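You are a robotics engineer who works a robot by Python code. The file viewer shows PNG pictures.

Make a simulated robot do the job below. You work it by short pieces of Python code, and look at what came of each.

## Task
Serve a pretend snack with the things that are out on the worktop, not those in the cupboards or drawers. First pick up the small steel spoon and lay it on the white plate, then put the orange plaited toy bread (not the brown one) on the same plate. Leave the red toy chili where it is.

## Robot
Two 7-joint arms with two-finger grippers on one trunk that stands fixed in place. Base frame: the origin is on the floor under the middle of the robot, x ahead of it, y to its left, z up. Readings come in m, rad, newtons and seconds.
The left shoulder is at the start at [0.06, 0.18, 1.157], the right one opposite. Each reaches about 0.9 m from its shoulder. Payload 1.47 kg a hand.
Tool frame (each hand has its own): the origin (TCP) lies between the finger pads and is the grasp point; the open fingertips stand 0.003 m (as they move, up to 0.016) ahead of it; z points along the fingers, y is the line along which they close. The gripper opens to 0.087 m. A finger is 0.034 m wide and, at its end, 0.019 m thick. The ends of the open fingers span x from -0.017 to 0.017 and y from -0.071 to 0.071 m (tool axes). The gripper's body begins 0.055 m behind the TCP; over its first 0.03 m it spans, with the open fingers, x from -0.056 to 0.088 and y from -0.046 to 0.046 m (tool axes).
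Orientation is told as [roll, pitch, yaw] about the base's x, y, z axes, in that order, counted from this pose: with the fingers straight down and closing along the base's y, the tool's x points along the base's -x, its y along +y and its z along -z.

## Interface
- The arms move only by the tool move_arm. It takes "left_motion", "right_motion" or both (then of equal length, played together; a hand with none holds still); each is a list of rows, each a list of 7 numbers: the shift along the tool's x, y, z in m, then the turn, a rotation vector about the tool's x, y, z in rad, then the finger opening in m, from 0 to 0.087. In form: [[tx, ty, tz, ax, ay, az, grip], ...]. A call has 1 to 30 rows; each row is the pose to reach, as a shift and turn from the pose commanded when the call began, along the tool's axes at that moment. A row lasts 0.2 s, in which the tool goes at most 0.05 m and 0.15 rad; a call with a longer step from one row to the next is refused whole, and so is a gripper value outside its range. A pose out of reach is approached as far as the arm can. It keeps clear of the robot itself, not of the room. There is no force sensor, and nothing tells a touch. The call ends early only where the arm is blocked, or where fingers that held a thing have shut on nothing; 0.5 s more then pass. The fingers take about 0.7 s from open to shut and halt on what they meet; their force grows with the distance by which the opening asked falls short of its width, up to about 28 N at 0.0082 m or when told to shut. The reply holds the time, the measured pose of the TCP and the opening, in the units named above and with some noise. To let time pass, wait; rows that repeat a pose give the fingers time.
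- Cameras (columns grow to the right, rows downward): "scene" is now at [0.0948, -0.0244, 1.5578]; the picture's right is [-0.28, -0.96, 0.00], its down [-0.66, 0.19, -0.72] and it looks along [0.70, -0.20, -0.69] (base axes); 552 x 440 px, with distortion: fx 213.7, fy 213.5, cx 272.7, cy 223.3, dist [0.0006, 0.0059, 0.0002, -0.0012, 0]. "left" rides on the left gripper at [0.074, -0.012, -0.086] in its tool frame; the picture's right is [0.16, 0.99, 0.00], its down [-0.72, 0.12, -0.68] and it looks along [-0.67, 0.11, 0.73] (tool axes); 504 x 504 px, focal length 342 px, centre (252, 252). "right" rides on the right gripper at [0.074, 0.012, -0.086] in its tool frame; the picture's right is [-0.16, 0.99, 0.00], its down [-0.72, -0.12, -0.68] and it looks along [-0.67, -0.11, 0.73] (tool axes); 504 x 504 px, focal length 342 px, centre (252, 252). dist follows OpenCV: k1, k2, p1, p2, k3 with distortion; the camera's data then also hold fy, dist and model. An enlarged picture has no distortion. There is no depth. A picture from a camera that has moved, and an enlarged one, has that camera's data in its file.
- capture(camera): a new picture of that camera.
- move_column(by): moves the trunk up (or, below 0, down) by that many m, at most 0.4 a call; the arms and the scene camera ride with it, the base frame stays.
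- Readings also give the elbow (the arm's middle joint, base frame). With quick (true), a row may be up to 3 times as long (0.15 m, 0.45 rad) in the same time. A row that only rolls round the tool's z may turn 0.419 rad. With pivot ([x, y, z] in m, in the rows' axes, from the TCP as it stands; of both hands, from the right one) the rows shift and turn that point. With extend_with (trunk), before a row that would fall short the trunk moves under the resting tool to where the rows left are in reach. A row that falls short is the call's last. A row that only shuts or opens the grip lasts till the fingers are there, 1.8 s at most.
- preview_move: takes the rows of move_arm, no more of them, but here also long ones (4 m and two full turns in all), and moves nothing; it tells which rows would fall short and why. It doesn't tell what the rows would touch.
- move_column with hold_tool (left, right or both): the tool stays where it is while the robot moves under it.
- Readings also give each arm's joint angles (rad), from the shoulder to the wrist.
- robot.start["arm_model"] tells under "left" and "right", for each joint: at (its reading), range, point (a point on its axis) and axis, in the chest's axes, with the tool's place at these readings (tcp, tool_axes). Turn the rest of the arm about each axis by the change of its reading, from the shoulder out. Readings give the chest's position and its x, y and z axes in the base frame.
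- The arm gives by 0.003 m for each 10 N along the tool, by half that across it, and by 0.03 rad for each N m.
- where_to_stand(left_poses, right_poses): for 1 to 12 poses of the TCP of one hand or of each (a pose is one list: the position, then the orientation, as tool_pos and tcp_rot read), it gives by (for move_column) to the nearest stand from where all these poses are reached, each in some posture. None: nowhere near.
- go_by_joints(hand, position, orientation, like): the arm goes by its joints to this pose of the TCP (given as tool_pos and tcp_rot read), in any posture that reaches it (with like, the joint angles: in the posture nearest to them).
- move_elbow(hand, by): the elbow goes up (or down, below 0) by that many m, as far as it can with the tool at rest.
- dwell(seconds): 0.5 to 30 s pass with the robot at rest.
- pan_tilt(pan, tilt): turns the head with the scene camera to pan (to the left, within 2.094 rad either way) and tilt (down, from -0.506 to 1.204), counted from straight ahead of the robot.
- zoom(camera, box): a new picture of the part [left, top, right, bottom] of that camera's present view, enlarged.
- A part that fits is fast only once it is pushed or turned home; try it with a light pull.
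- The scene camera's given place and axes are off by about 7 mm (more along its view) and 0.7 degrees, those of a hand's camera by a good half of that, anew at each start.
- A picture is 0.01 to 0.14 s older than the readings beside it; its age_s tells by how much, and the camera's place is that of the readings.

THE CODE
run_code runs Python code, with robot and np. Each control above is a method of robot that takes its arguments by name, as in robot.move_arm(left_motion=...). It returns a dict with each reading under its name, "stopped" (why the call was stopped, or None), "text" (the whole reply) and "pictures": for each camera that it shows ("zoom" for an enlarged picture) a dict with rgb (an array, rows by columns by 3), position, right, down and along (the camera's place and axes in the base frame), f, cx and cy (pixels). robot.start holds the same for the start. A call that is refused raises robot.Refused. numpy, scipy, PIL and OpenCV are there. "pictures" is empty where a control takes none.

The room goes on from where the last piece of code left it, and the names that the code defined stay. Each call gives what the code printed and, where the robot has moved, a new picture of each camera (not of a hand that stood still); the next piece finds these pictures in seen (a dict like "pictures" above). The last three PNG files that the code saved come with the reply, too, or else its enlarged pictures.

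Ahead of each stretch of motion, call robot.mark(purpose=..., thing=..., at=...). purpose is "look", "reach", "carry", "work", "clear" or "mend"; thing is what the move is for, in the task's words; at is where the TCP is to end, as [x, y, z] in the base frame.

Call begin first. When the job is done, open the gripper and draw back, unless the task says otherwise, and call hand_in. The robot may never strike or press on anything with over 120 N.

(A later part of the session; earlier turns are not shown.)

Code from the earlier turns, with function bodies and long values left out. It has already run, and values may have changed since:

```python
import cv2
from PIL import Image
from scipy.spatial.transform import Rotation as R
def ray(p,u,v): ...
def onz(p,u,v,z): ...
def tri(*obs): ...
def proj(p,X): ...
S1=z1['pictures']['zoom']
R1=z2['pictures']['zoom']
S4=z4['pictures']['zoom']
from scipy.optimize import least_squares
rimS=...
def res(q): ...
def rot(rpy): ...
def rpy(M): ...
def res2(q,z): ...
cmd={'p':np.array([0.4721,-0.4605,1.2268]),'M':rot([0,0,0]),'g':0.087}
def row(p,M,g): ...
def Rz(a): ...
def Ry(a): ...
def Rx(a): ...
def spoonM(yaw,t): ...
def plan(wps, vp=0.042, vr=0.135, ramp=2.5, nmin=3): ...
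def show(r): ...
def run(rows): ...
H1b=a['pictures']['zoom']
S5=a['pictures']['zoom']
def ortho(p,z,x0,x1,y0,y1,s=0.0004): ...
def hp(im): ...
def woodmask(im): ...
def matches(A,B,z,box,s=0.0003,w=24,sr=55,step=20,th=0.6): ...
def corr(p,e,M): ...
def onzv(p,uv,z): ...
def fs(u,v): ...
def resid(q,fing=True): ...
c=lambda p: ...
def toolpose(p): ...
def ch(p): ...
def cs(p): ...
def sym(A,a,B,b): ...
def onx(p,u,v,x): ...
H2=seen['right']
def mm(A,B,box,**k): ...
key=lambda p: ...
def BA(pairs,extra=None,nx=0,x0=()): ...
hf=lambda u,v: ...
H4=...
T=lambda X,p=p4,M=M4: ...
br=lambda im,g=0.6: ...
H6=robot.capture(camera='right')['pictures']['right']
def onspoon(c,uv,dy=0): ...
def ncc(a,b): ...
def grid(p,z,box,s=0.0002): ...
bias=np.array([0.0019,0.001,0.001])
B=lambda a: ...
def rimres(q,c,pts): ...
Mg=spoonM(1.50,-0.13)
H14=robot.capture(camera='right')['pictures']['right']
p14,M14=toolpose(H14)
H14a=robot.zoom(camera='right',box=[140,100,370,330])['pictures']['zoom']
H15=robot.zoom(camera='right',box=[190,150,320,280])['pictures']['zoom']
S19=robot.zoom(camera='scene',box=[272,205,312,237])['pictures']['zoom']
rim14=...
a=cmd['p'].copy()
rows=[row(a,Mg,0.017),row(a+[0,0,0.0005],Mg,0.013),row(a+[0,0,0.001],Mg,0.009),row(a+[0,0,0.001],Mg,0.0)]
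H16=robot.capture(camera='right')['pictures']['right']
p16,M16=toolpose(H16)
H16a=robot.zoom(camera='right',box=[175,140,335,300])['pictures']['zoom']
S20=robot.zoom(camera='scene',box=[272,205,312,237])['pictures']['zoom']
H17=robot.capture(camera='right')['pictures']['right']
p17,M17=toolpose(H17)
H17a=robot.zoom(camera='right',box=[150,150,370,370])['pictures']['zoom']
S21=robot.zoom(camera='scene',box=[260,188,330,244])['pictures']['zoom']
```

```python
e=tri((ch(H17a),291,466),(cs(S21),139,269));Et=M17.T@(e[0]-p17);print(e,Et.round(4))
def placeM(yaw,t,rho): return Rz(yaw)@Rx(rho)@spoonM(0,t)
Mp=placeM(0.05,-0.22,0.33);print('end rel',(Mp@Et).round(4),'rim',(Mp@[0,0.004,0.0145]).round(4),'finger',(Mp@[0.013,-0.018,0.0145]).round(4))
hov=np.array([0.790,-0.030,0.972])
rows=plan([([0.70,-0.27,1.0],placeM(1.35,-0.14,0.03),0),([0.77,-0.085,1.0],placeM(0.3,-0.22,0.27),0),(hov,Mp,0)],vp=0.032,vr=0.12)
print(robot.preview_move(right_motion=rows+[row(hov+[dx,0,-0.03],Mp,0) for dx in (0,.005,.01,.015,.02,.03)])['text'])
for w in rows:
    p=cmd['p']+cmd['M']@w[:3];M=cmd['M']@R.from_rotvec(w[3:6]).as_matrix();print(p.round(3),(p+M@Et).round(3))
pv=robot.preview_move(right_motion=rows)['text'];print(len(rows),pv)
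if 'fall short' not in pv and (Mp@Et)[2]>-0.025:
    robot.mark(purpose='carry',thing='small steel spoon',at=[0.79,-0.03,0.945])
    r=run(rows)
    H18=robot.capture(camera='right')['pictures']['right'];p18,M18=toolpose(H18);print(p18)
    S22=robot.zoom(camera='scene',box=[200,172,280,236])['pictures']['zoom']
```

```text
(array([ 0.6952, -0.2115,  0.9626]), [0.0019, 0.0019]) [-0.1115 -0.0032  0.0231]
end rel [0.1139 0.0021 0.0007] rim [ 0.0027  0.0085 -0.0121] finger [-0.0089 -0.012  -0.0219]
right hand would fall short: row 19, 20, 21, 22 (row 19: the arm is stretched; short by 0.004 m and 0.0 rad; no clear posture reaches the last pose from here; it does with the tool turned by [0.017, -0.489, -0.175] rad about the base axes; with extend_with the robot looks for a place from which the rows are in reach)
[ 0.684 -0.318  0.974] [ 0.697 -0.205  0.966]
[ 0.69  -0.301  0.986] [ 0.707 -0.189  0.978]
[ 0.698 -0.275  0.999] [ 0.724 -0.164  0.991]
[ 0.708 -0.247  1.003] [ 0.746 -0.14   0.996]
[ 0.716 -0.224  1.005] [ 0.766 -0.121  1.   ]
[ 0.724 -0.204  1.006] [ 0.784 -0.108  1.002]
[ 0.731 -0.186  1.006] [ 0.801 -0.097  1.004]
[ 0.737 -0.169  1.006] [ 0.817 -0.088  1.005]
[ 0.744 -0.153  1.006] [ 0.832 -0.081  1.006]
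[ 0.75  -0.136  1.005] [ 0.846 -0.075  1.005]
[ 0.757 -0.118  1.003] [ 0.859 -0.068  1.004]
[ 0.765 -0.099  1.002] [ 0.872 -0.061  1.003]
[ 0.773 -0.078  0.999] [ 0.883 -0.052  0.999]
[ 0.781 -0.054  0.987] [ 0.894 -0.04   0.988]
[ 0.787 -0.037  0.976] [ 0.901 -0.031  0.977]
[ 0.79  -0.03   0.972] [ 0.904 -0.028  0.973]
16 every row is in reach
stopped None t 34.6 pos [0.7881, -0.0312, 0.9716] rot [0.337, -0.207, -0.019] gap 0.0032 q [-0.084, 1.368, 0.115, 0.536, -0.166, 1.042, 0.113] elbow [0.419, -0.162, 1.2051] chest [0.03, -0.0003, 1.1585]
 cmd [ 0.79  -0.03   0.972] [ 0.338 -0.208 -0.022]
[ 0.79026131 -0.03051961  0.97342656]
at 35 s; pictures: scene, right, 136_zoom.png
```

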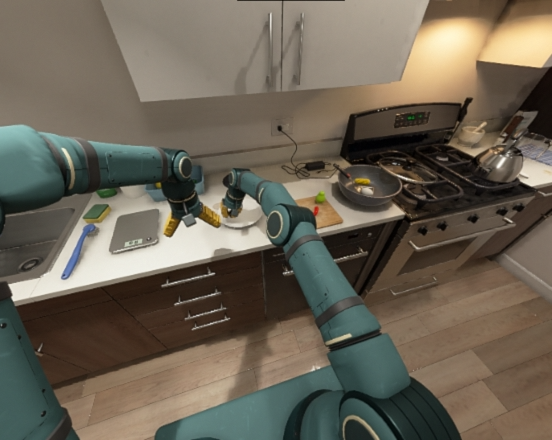

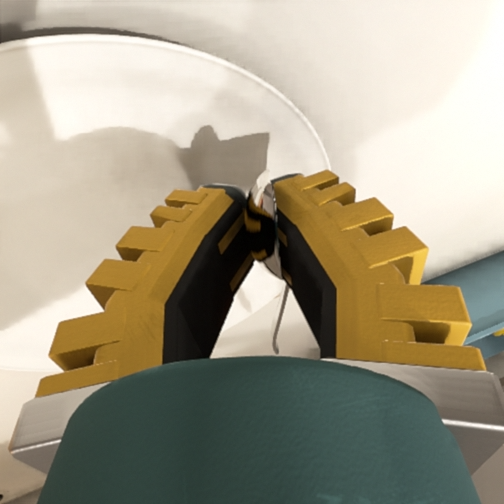

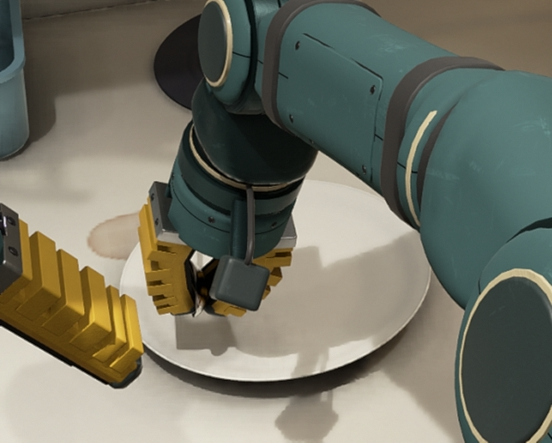

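```python
H18a=robot.zoom(camera='right',box=[0,0,340,340])['pictures']['zoom']
S23=robot.zoom(camera='scene',box=[216,196,266,236])['pictures']['zoom']
rimH=[(0,43),(45,36),(90,34),(150,40),(200,53),(250,76),(295,108),(320,141),(330,166)]
f=lambda q:[np.linalg.norm(onz(p,u,v,q[2])[:2]-q[:2])-q[3] for p,l in ((cs(S4),rimS),(ch(H18),rimH)) for u,v in l]
s=least_squares(f,[.84,-.08,.93,.1]);print('rim',s.x.round(4),np.abs(s.fun).max())
print('corner',tri((ch(H18),268,132),(cs(S22),176,346)),'bump',tri((ch(H18),205,125),(cs(S22),217,355)))
box=(0.72,0.86,-0.16,0.02)
Image.fromarray(np.hstack([grid(ch(H18),0.92,box,0.00025),grid(cs(S22),0.92,box,0.00025)])).save('o1.png')
Image.fromarray(br(H18a['rgb'],2.5)).resize((1008,1008),Image.BICUBIC).save('f.png')
```

```text
rim [ 0.8331 -0.0791  0.9366  0.1001] 0.001545037976720856
corner (array([ 0.7827, -0.0093,  0.9346]), [0.0014, 0.0014]) bump (array([ 0.7738, -0.0322,  0.93  ]), [0.0006, 0.0006])
at 35 s; pictures: o1.png, f.png
```

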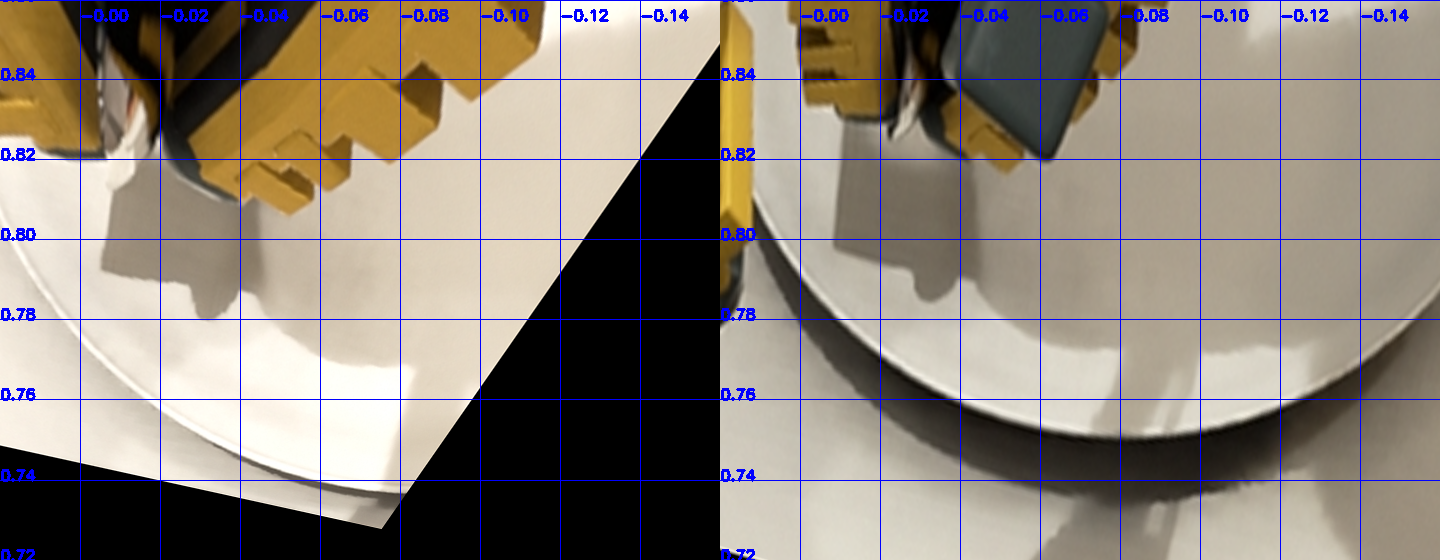

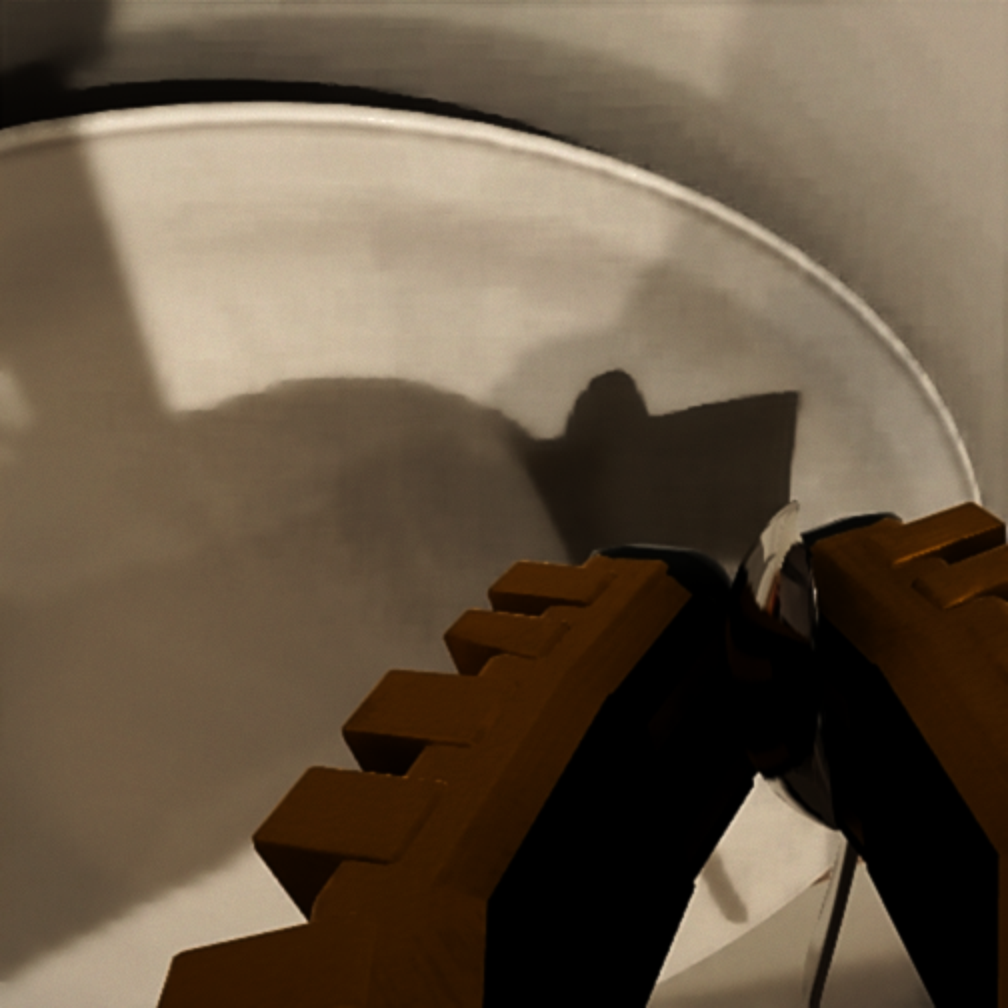

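```python
Mp=placeM(0.05,-0.19,0.25);b=np.array([0.783,-0.037,0.9470])
print('end',(b+Mp@Et).round(4),'rim',(b+Mp@[0,0.004,0.0145]).round(4),'finger',(b+Mp@[0.013,-0.018,0.0145]).round(4))
rows=plan([(b,Mp,0)],vp=0.009,ramp=2)
pv=robot.preview_move(right_motion=rows)['text'];print(len(rows),pv)
if 'fall short' not in pv:
    robot.mark(purpose='carry',thing='small steel spoon',at=b.tolist())
    r=run(rows)
    H19=robot.capture(camera='right')['pictures']['right'];print(toolpose(H19)[0])
    H19a=robot.zoom(camera='right',box=[130,110,390,370])['pictures']['zoom']
    S24=robot.zoom(camera='scene',box=[212,190,268,235])['pictures']['zoom']
```

```text
end [ 0.8969 -0.034   0.9447] rim [ 0.7854 -0.0295  0.9342] finger [ 0.7737 -0.0508  0.9264]
5 every row is in reach
stopped None t 36.1 pos [0.7843, -0.0367, 0.9459] rot [0.257, -0.185, 0.001] gap 0.0032 q [-0.096, 1.408, 0.072, 0.513, -0.199, 1.056, 0.127] elbow [0.4202, -0.156, 1.1929] chest [0.0299, -0.0002, 1.1585]
 cmd [ 0.783 -0.037  0.947] [ 0.254 -0.184  0.002]
[ 0.78576094 -0.03582727  0.94755805]
at 36 s; pictures: scene, right, 143_zoom.png, 144_zoom.png
```

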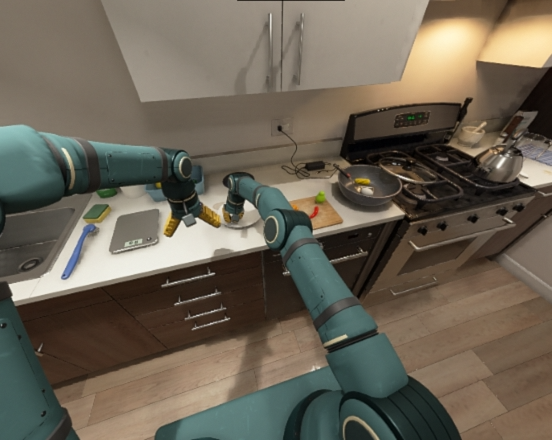

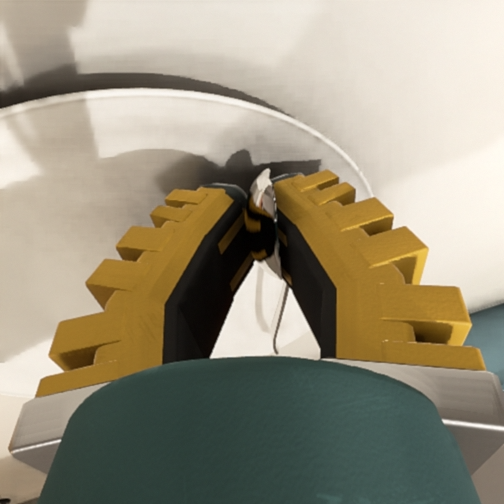

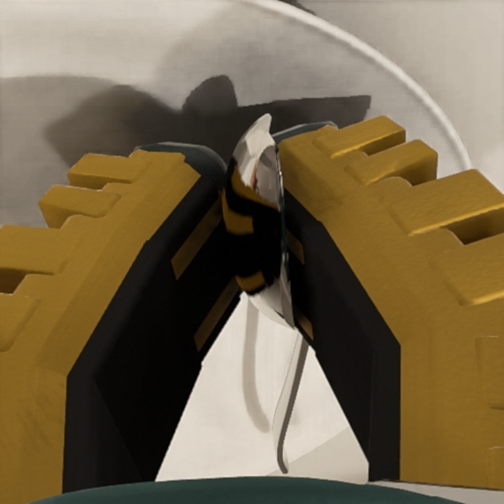

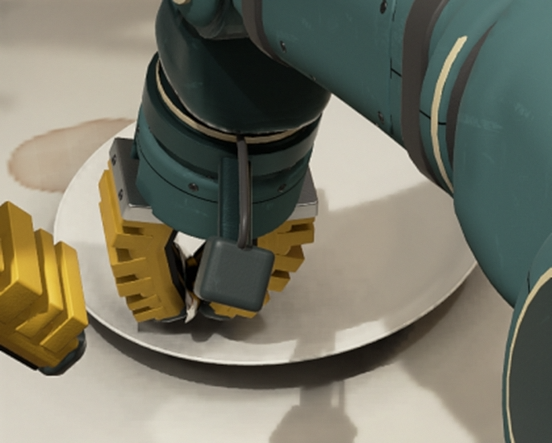

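```python
b=cmd['p']+[0,0,-0.0025]
robot.mark(purpose='clear',thing='small steel spoon',at=(b+[-0.008,-0.006,0.05]).tolist())
rows=[row(b+[0,0,0.0005],Mp,0.0),row(b,Mp,0.014),row(b,Mp,0.042)]
rows+=[row(b+np.array([-0.008,-0.006,0.05])*u,Mp,g) for u,g in ((0.08,0.046),(0.35,0.052),(0.7,0.058),(0.93,0.06),(1,0.06))]
r=run(rows)
H20=robot.capture(camera='right')['pictures']['right'];print(toolpose(H20)[0])
S25=robot.zoom(camera='scene',box=[212,190,268,235])['pictures']['zoom']
```

```text
stopped None t 38.3 pos [0.7749, -0.0424, 0.9939] rot [0.256, -0.185, 0.002] gap 0.0591 q [-0.11, 1.276, 0.066, 0.654, -0.199, 1.052, 0.152] elbow [0.4188, -0.1652, 1.237] chest [0.0298, -0.0003, 1.1585]
 cmd [ 0.775  -0.043   0.9945] [ 0.254 -0.184  0.002]
[ 0.77682876 -0.04091216  0.99541529]
at 38 s; pictures: scene, right, 148_zoom.png
```

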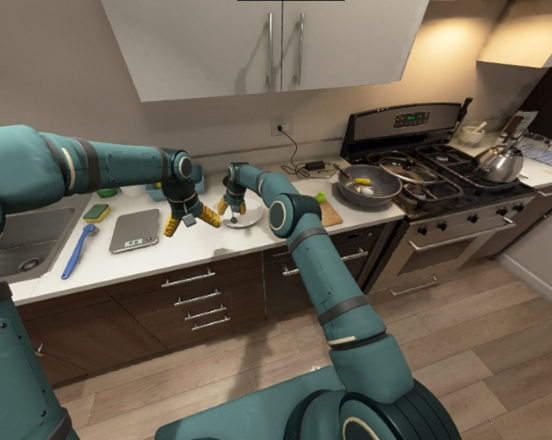

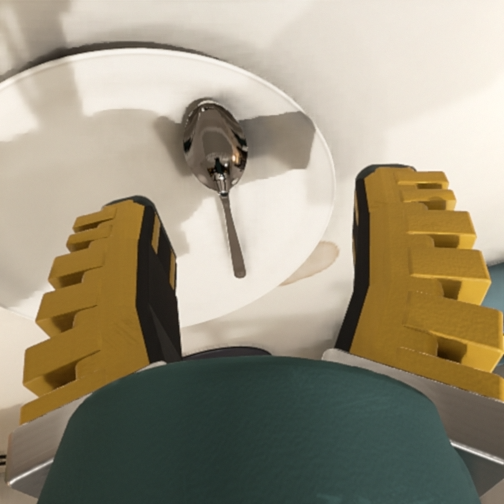

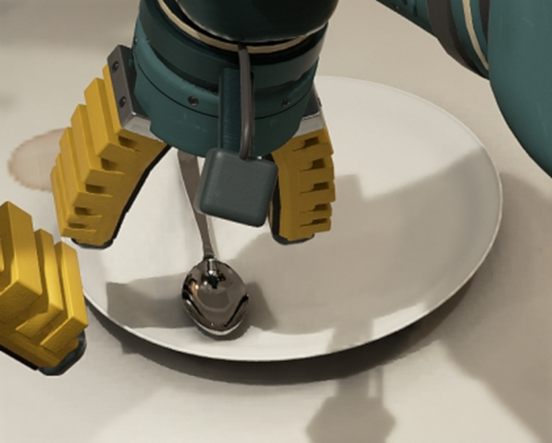

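```python
print('spoon tip',tri((ch(H20),205,98),(cs(S25),219,337)),'neck',tri((ch(H20),223,192),(cs(S25),210,258)),'end',onz(ch(H20),240,277,.929),'side',onz(ch(H20),182,140,.935))
def omask(im):
    h=cv2.cvtColor(np.ascontiguousarray(im),cv2.COLOR_RGB2HSV)
    return h
g=np.mgrid[0.755:0.84:0.001,-0.35:-0.24:0.001,0.927:0.965:0.001].reshape(3,-1).T
keep=np.ones(len(g),bool);vis=[]
for c in (ch(H1b),cs(S5),cs(S21),ch(R1),ch(H17),ch(H4),ch(H6),ch(H2)):
    h=omask(c['rgb']);free=((h[...,1]<190)&(h[...,2]>70)).astype(np.uint8)
    free=cv2.morphologyEx(free,cv2.MORPH_OPEN,np.ones((3,3),np.uint8))
    n,l,st,_=cv2.connectedComponentsWithStats(free);free=np.isin(l,[i for i in range(1,n) if st[i,4]>2500])
    uv=np.round(proj(c,g)).astype(int);ok=(uv[:,0]>=0)&(uv[:,0]<free.shape[1])&(uv[:,1]>=0)&(uv[:,1]<free.shape[0])
    keep[ok]&=~free[uv[ok,1],uv[ok,0]]
V=g[keep];cB=V.mean(0);w,e=np.linalg.eigh(np.cov(V[:,:2].T));ax=e[:,1]*np.sign(e[1,1]);nx=np.array([ax[1],-ax[0]])
print(len(V),cB.round(4),ax.round(3),np.arctan2(ax[1],ax[0]))
s_=(V[:,:2]-cB[:2])@ax;n_=(V[:,:2]-cB[:2])@nx
for s0 in np.arange(-0.045,0.045,0.006):
    m=np.abs(s_-s0)<0.002
    if m.any(): print(round(s0,3),n_[m].min().round(4),n_[m].max().round(4),'z near',V[m][n_[m]<n_[m].min()+.001,2].mean().round(4),'z far',V[m][n_[m]>n_[m].max()-.001,2].mean().round(4),'top',V[m,2].max().round(4))
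Image.fromarray(np.hstack([grid(ch(H1b),0.94,(0.75,0.85,-0.35,-0.25))[:499,:499],np.array(Image.fromarray(H4['rgb'][200:325,0:125]).resize((499,499),Image.BICUBIC))])).save('o1.png')
```

```text
spoon tip (array([ 0.7583, -0.0424,  0.9361]), [0.0008, 0.0008]) neck (array([ 0.7997, -0.0454,  0.9452]), [0.0001, 0.0001]) end [ 0.89885468 -0.04715568  0.929     ] side [ 0.77410047 -0.05678273  0.935     ]
75764 [ 0.7874 -0.293   0.9435] [0.059 0.998] 1.5117361023673788
-0.045 -0.0249 -0.0059 z near 0.9637 z far 0.9365 top 0.964
-0.039 -0.0222 0.0008 z near 0.9507 z far 0.9338 top 0.963
-0.033 -0.0296 0.0095 z near 0.9615 z far 0.9418 top 0.962
-0.027 -0.0288 0.0182 z near 0.9601 z far 0.936 top 0.964
-0.021 -0.0252 0.0258 z near 0.9583 z far 0.928 top 0.963
-0.015 -0.0257 0.0244 z near 0.9638 z far 0.9319 top 0.964
-0.009 -0.0249 0.0331 z near 0.963 z far 0.9273 top 0.964
-0.003 -0.0324 0.0348 z near 0.9611 z far 0.9286 top 0.964
0.003 -0.0327 0.0385 z near 0.9604 z far 0.9273 top 0.964
0.009 -0.0331 0.0362 z near 0.957 z far 0.9275 top 0.964
0.015 -0.0334 0.0397 z near 0.9573 z far 0.9276 top 0.964
0.021 -0.0338 0.0385 z near 0.9597 z far 0.9286 top 0.964
0.027 -0.0341 0.0332 z near 0.9604 z far 0.927 top 0.964
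0.033 -0.0345 0.0198 z near 0.9611 z far 0.9305 top 0.964
0.039 -0.0348 -0.0056 z near 0.9619 z far 0.9542 top 0.964
at 38 s; pictures: o1.png
```

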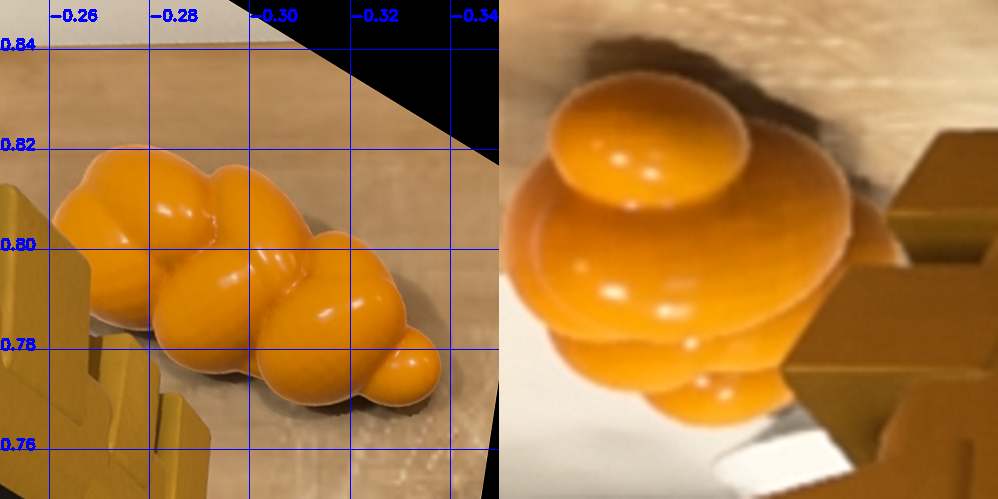

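```python
Mb=placeM(np.radians(70),-0.12,-0.225);print(Mb.round(3))
gb=np.array([0.7955,-0.2945,0.9435])-Mb@[0,0,0.007]-bias;print(gb)
rows=plan([([0.772,-0.15,1.012],placeM(0.6,-0.15,0.0),0.06),(gb+[-0.008,0.012,0.05],placeM(1.19,-0.12,-0.215),0.06),(gb+[-0.003,0,0.022],Mb,0.06),(gb,Mb,0.06)],vp=0.032,vr=0.125,ramp=3)
for w in rows: print((cmd['p']+cmd['M']@w[:3]).round(3))
pv=robot.preview_move(right_motion=rows)['text'];print(len(rows),pv)
if 'fall short' not in pv:
    robot.mark(purpose='reach',thing='orange plaited toy bread',at=gb.tolist())
    r=run(rows)
    H21=robot.capture(camera='right')['pictures']['right'];p21,M21=toolpose(H21);print(p21)
    S26=robot.zoom(camera='scene',box=[260,175,330,231])['pictures']['zoom']
```

```text
[[-0.314 -0.916  0.249]
 [-0.942  0.333  0.037]
 [-0.117 -0.223 -0.968]]
[ 0.79185639 -0.29575714  0.94927449]
[ 0.775 -0.047  0.996]
[ 0.774 -0.058  0.999]
[ 0.773 -0.075  1.004]
[ 0.773 -0.096  1.008]
[ 0.772 -0.117  1.011]
[ 0.772 -0.139  1.012]
[ 0.772 -0.162  1.012]
[ 0.774 -0.184  1.011]
[ 0.776 -0.207  1.01 ]
[ 0.779 -0.23   1.008]
[ 0.782 -0.257  1.004]
[ 0.784 -0.286  0.998]
[ 0.789 -0.295  0.973]
[ 0.791 -0.296  0.956]
[ 0.792 -0.296  0.949]
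15 every row is in reach
stopped None t 41.7 pos [0.7922, -0.2948, 0.95] rot [-0.229, -0.115, 1.251] gap 0.0591 q [0.213, 1.292, 0.145, 0.525, -0.452, 1.047, -1.304] elbow [0.4112, -0.2697, 1.1942] chest [0.0298, -0.0, 1.1585]
 cmd [ 0.7919 -0.2958  0.9493] [-0.227 -0.117  1.249]
[ 0.79376386 -0.29447047  0.94905494]
at 42 s; pictures: scene, right, 153_zoom.png
```

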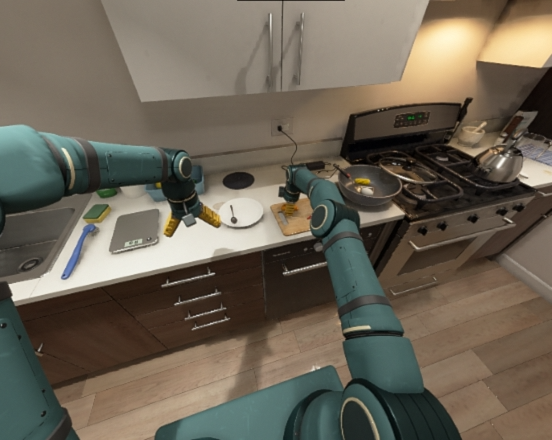

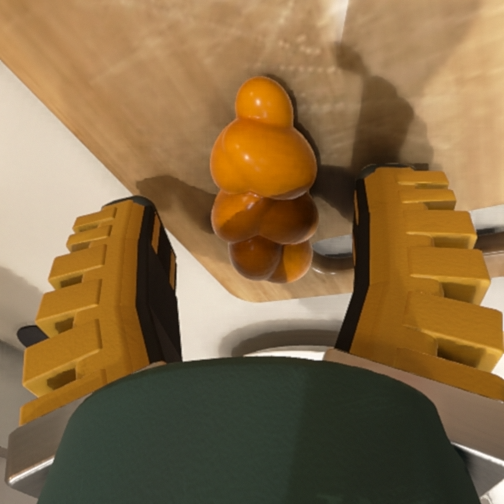

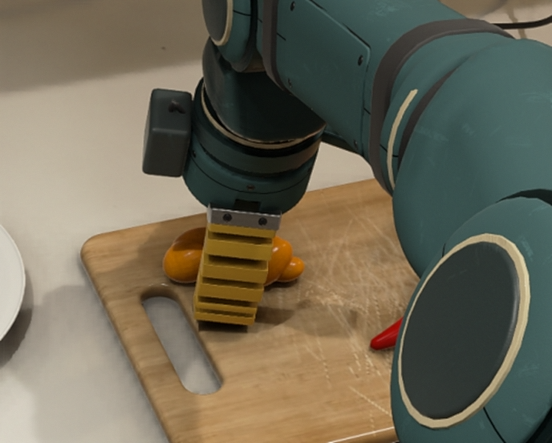

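```python
c=ch(H21)
for n,uv,z in (('lobe1 far',(210,160),.939),('lobe1 near',(317,165),.939),('lobe2 far',(211,215),.940),('lobe2 near',(319,216),.940),('lobe3 far',(229,252),.94),('lobe3 near',(313,256),.94),('tip',(264,100),.936)):
    X=onz(c,*uv,z);print(n,X.round(4),(M21.T@(X-p21)).round(4))
print('crease',tri((c,259,236),(ch(H1b),193,296)),tri((c,257,198),(ch(H1b),192,214)),'tip',tri((c,264,102),(ch(H1b),239,112)))
```

```text
lobe1 far [ 0.7987 -0.3211  0.939 ] [ 0.0247 -0.011   0.0101]
lobe1 near [ 0.7685 -0.3083  0.939 ] [0.0221 0.0208 0.003 ]
lobe2 far [ 0.8116 -0.3012  0.94  ] [ 0.0018 -0.0166  0.013 ]
lobe2 near [ 0.7747 -0.2897  0.94  ] [0.0025 0.0211 0.0042]
lobe3 far [ 0.8166 -0.2808  0.94  ] [-0.019  -0.0143  0.0149]
lobe3 near [ 0.7843 -0.2704  0.94  ] [-0.0187  0.0187  0.0072]
tip [ 0.7753 -0.3304  0.936 ] [0.0411 0.008  0.0068]
crease (array([ 0.7919, -0.2982,  0.9538]), [0.0021, 0.0021]) (array([ 0.7811, -0.3165,  0.9591]), [0.0017, 0.0017]) tip (array([ 0.7757, -0.33  ,  0.9392]), [0.0016, 0.0016])
at 42 s; pictures: none, as the robot has not moved
```

```python
b=cmd['p']+[-0.0017,0.0002,-0.0022]
robot.mark(purpose='reach',thing='orange plaited toy bread',at=b.tolist())
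r=run([row(b,Mb,0.05),row(b,Mb,0.028)])
H22=robot.capture(camera='right')['pictures']['right'];p22,M22=toolpose(H22);print(p22)
H22a=robot.zoom(camera='right',box=[130,60,380,310])['pictures']['zoom']
```

```text
stopped None t 42.6 pos [0.7903, -0.2949, 0.9475] rot [-0.23, -0.12, 1.251] gap 0.0326 q [0.216, 1.276, 0.145, 0.56, -0.452, 1.026, -1.299] elbow [0.4084, -0.2734, 1.2007] chest [0.0294, -0.0, 1.1585]
 cmd [ 0.7902 -0.2956  0.9471] [-0.227 -0.117  1.249]
[ 0.79318915 -0.29334671  0.94906186]
at 43 s; pictures: scene, right, 157_zoom.png
```

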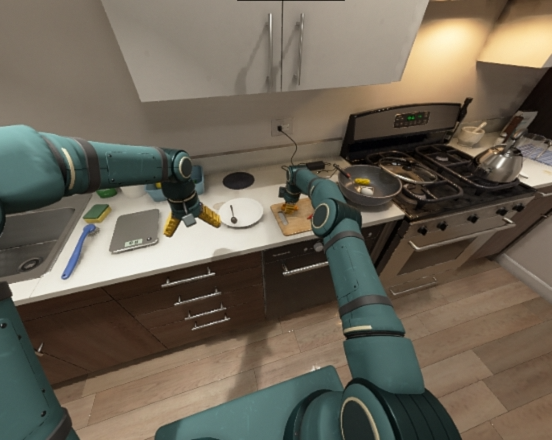

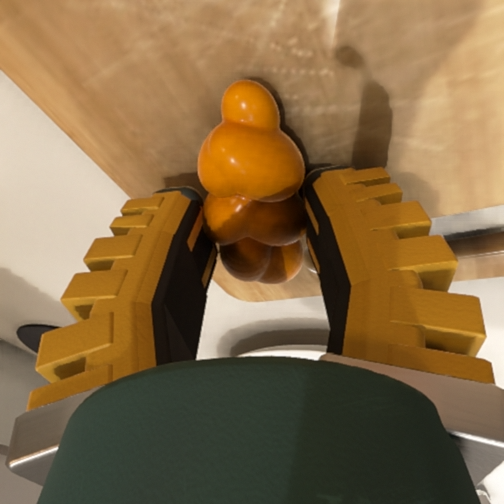

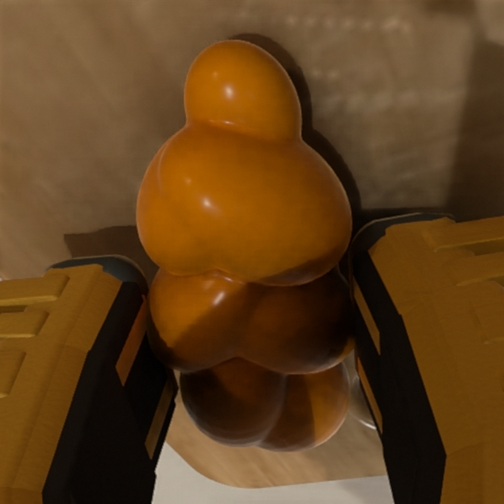

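```python
Mq=placeM(np.radians(84),-0.12,-0.295)
pl=np.array([0.810,-0.107,0.947])
robot.mark(purpose='carry',thing='orange plaited toy bread',at=pl.tolist())
r=run(plan([(cmd['p']+[-0.002,0.003,0.026],Mb,0.028)],vp=0.012,ramp=1.5))
if r['stopped'] is None and r['right_finger_gap']>0.0315:
    rows=plan([([0.792,-0.24,0.993],placeM(np.radians(74),-0.12,-0.24),0.028),([0.804,-0.135,0.99],placeM(np.radians(82),-0.12,-0.285),0.028),(pl+[0,0,0.014],Mq,0.028)],vp=0.032)
    pv=robot.preview_move(right_motion=rows+[row(pl-[0,0,.004],Mq,.028)])['text'];print(len(rows),pv)
    if 'fall short' not in pv:
        r=run(rows)
H23=robot.capture(camera='right')['pictures']['right'];p23,M23=toolpose(H23);print(p23)
S27=robot.zoom(camera='scene',box=[212,186,276,237])['pictures']['zoom']
```

```text
stopped None t 43.7 pos [0.788, -0.2926, 0.9733] rot [-0.228, -0.114, 1.252] gap 0.0312 q [0.204, 1.227, 0.141, 0.593, -0.452, 1.049, -1.285] elbow [0.4089, -0.271, 1.2157] chest [0.0299, -0.0002, 1.1585]
 cmd [ 0.7882 -0.2926  0.9731] [-0.227 -0.117  1.249]
[ 0.78986759 -0.29168301  0.97334124]
at 44 s; pictures: scene, right, 161_zoom.png
```

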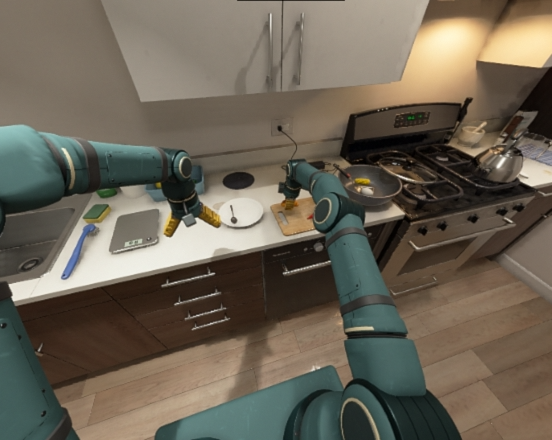

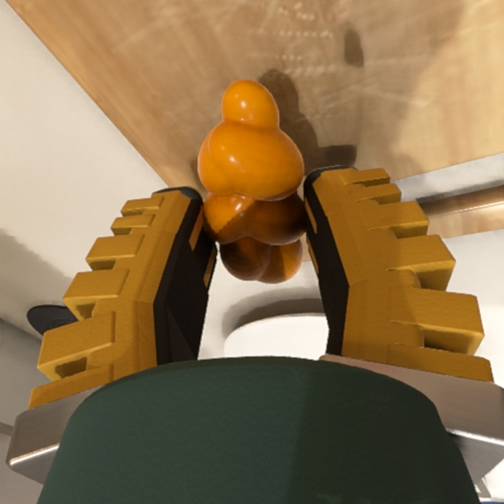

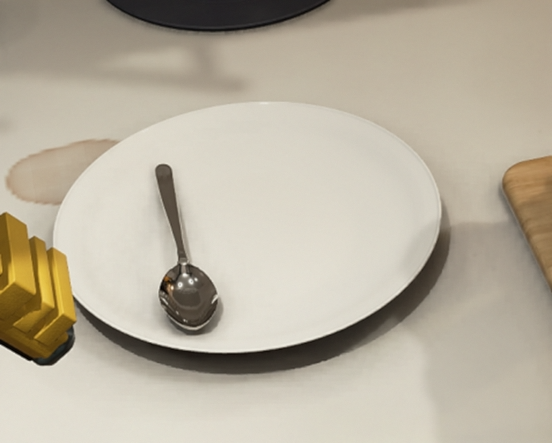

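```python
robot.mark(purpose='carry',thing='orange plaited toy bread',at=pl.tolist())
rows=plan([([0.792,-0.24,0.988],placeM(np.radians(74),-0.12,-0.24),0.028),([0.805,-0.135,0.984],placeM(np.radians(82),-0.12,-0.285),0.028),(pl+[0,0,0.008],Mq,0.028)],vp=0.03)
pv=robot.preview_move(right_motion=rows+[row(pl-[0,0,.004],Mq,.028)])['text'];print(len(rows),pv)
if 'fall short' not in pv:
    r=run(rows)
H24=robot.capture(camera='right')['pictures']['right'];p24,M24=toolpose(H24);print(p24)
S28=robot.zoom(camera='scene',box=[212,186,276,237])['pictures']['zoom']
```

```text
9 every row is in reach
stopped None t 46.0 pos [0.8105, -0.1067, 0.9548] rot [-0.301, -0.118, 1.501] gap 0.0312 q [-0.026, 1.372, 0.152, 0.536, -0.49, 0.976, -1.279] elbow [0.4247, -0.1795, 1.1958] chest [0.03, -0.0003, 1.1585]
 cmd [ 0.81  -0.107  0.955] [-0.297 -0.115  1.501]
[ 0.81183748 -0.10620019  0.95527808]
at 46 s; pictures: scene, right, 166_zoom.png
```

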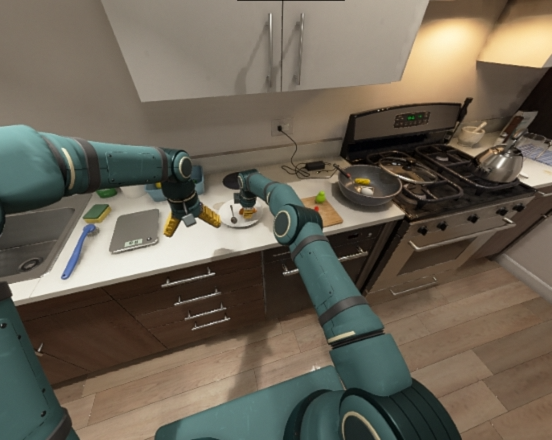

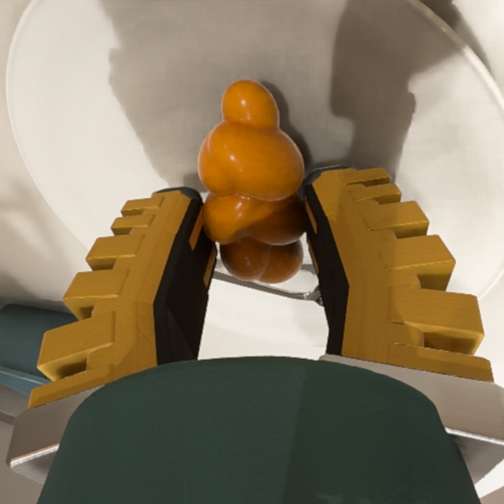

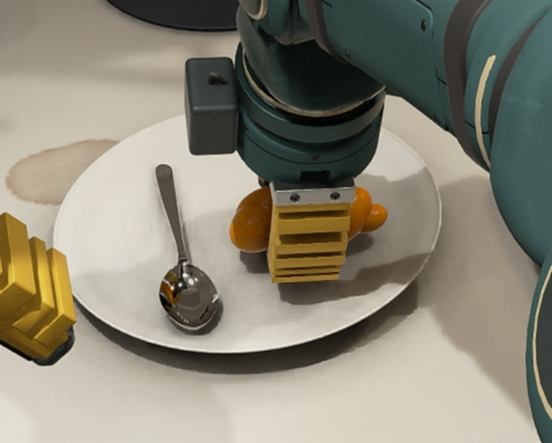

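```python
box=(0.73,0.87,-0.19,-0.06)
Image.fromarray(np.hstack([grid(ch(H24),0.924,box,0.00022),grid(cs(S28),0.924,box,0.00022)])).save('o1.png')
rimH=[(20,0),(8,50),(7,100),(20,160),(50,215),(430,10),(470,50),(500,90)]
f=lambda q:[np.linalg.norm(onz(p,u,v,q[2])[:2]-q[:2])-q[3] for p,l in ((cs(S4),rimS),(ch(H24),rimH)) for u,v in l]
s=least_squares(f,[.84,-.08,.93,.1]);print('rim',s.x.round(4),np.abs(s.fun).max())
```

```text
rim [ 0.8315 -0.0798  0.9386  0.1008] 0.0038240744488868134
at 46 s; pictures: o1.png
```

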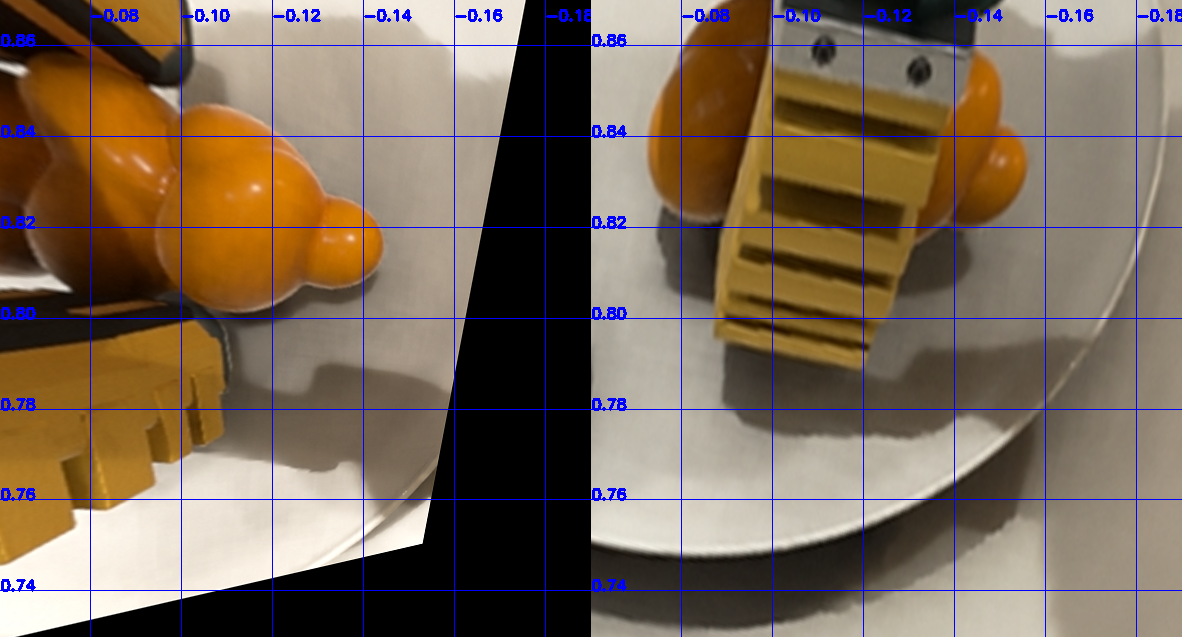

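```python
b=cmd['p']+[0,0,-0.0058]
robot.mark(purpose='carry',thing='orange plaited toy bread',at=b.tolist())
r=run([row(b+[0,0,.003],Mq,0.028),row(b+[0,0,.0005],Mq,0.028),row(b,Mq,0.028)])
end=np.array([0.68,-0.20,1.10])
robot.mark(purpose='clear',thing='orange plaited toy bread',at=end.tolist())
rows=[row(b,Mq,0.043)]
cmd['g']=0.046
rows+=plan([(b+[-0.006,-0.002,0.035],Mq,0.06),(b+[-0.04,-0.025,0.095],placeM(np.radians(80),-0.1,-0.24),0.08),(end,placeM(np.radians(72),-0.05,-0.1),0.087)],vp=0.035,ramp=3.5)
pv=robot.preview_move(right_motion=rows)['text'];print(len(rows),pv)
if 'fall short' not in pv: r=run(rows)
S29=robot.zoom(camera='scene',box=[212,186,276,237])['pictures']['zoom']
S30=robot.zoom(camera='scene',box=[260,175,360,255])['pictures']['zoom']
S31=robot.zoom(camera='scene',box=[200,175,292,249])['pictures']['zoom']
Image.fromarray(S29['rgb']).save('a.png')
Image.fromarray(np.hstack([S1['rgb'],S30['rgb']])).save('b.png')
Image.fromarray(np.hstack([S4['rgb'],S31['rgb']])).save('c.png')
```

```text
stopped None t 46.8 pos [0.8104, -0.1079, 0.9484] rot [-0.301, -0.118, 1.501] gap 0.0312 q [-0.023, 1.381, 0.15, 0.536, -0.49, 0.967, -1.279] elbow [0.4226, -0.1774, 1.1933] chest [0.0299, -0.0003, 1.1585]
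 cmd [ 0.81   -0.107   0.9492] [-0.297 -0.115  1.501]
11 every row is in reach
stopped None t 49.9 pos [0.6812, -0.2016, 1.099] rot [-0.101, -0.047, 1.26] gap 0.0843 q [0.038, 0.764, 0.136, 1.234, -0.49, 1.101, -1.007] elbow [0.3391, -0.2673, 1.3773] chest [0.0301, -0.0002, 1.1582]
 cmd [ 0.68 -0.2   1.1 ] [-0.1   -0.05   1.262]
at 50 s; pictures: scene, right, a.png, b.png, c.png
```

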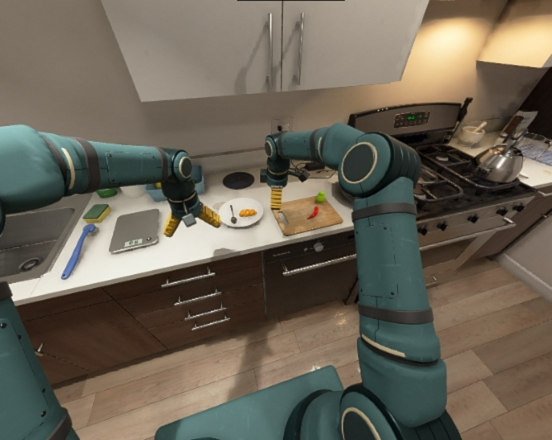

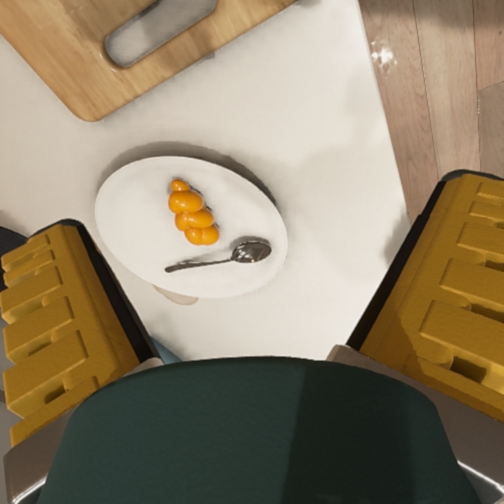

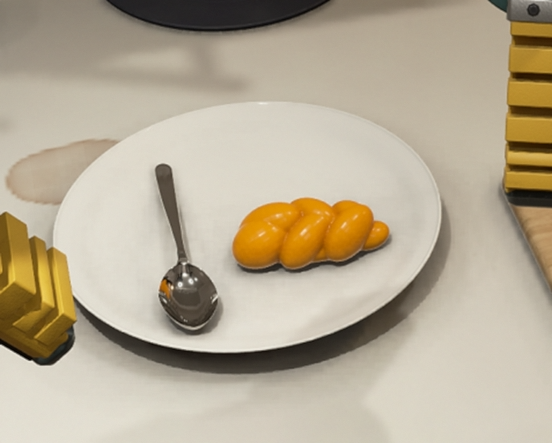

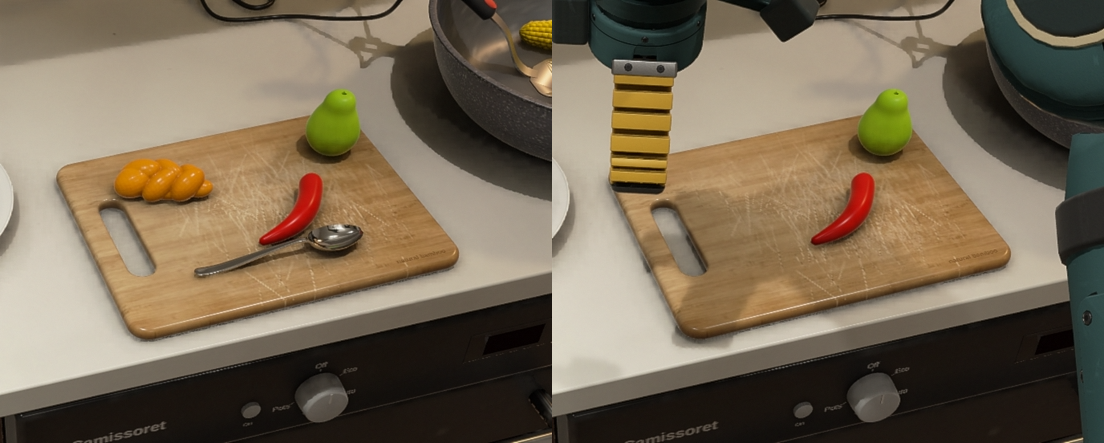

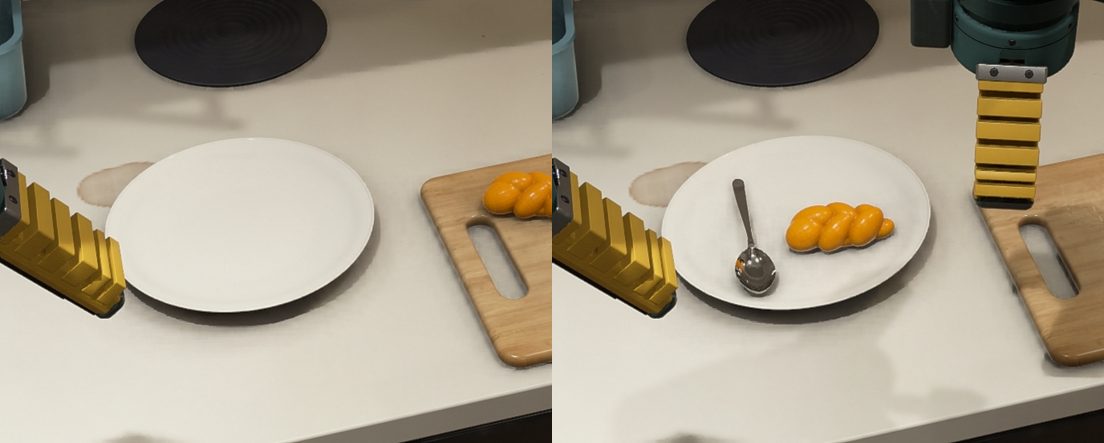

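Request:
hand_in()

```text
Handed in.
```

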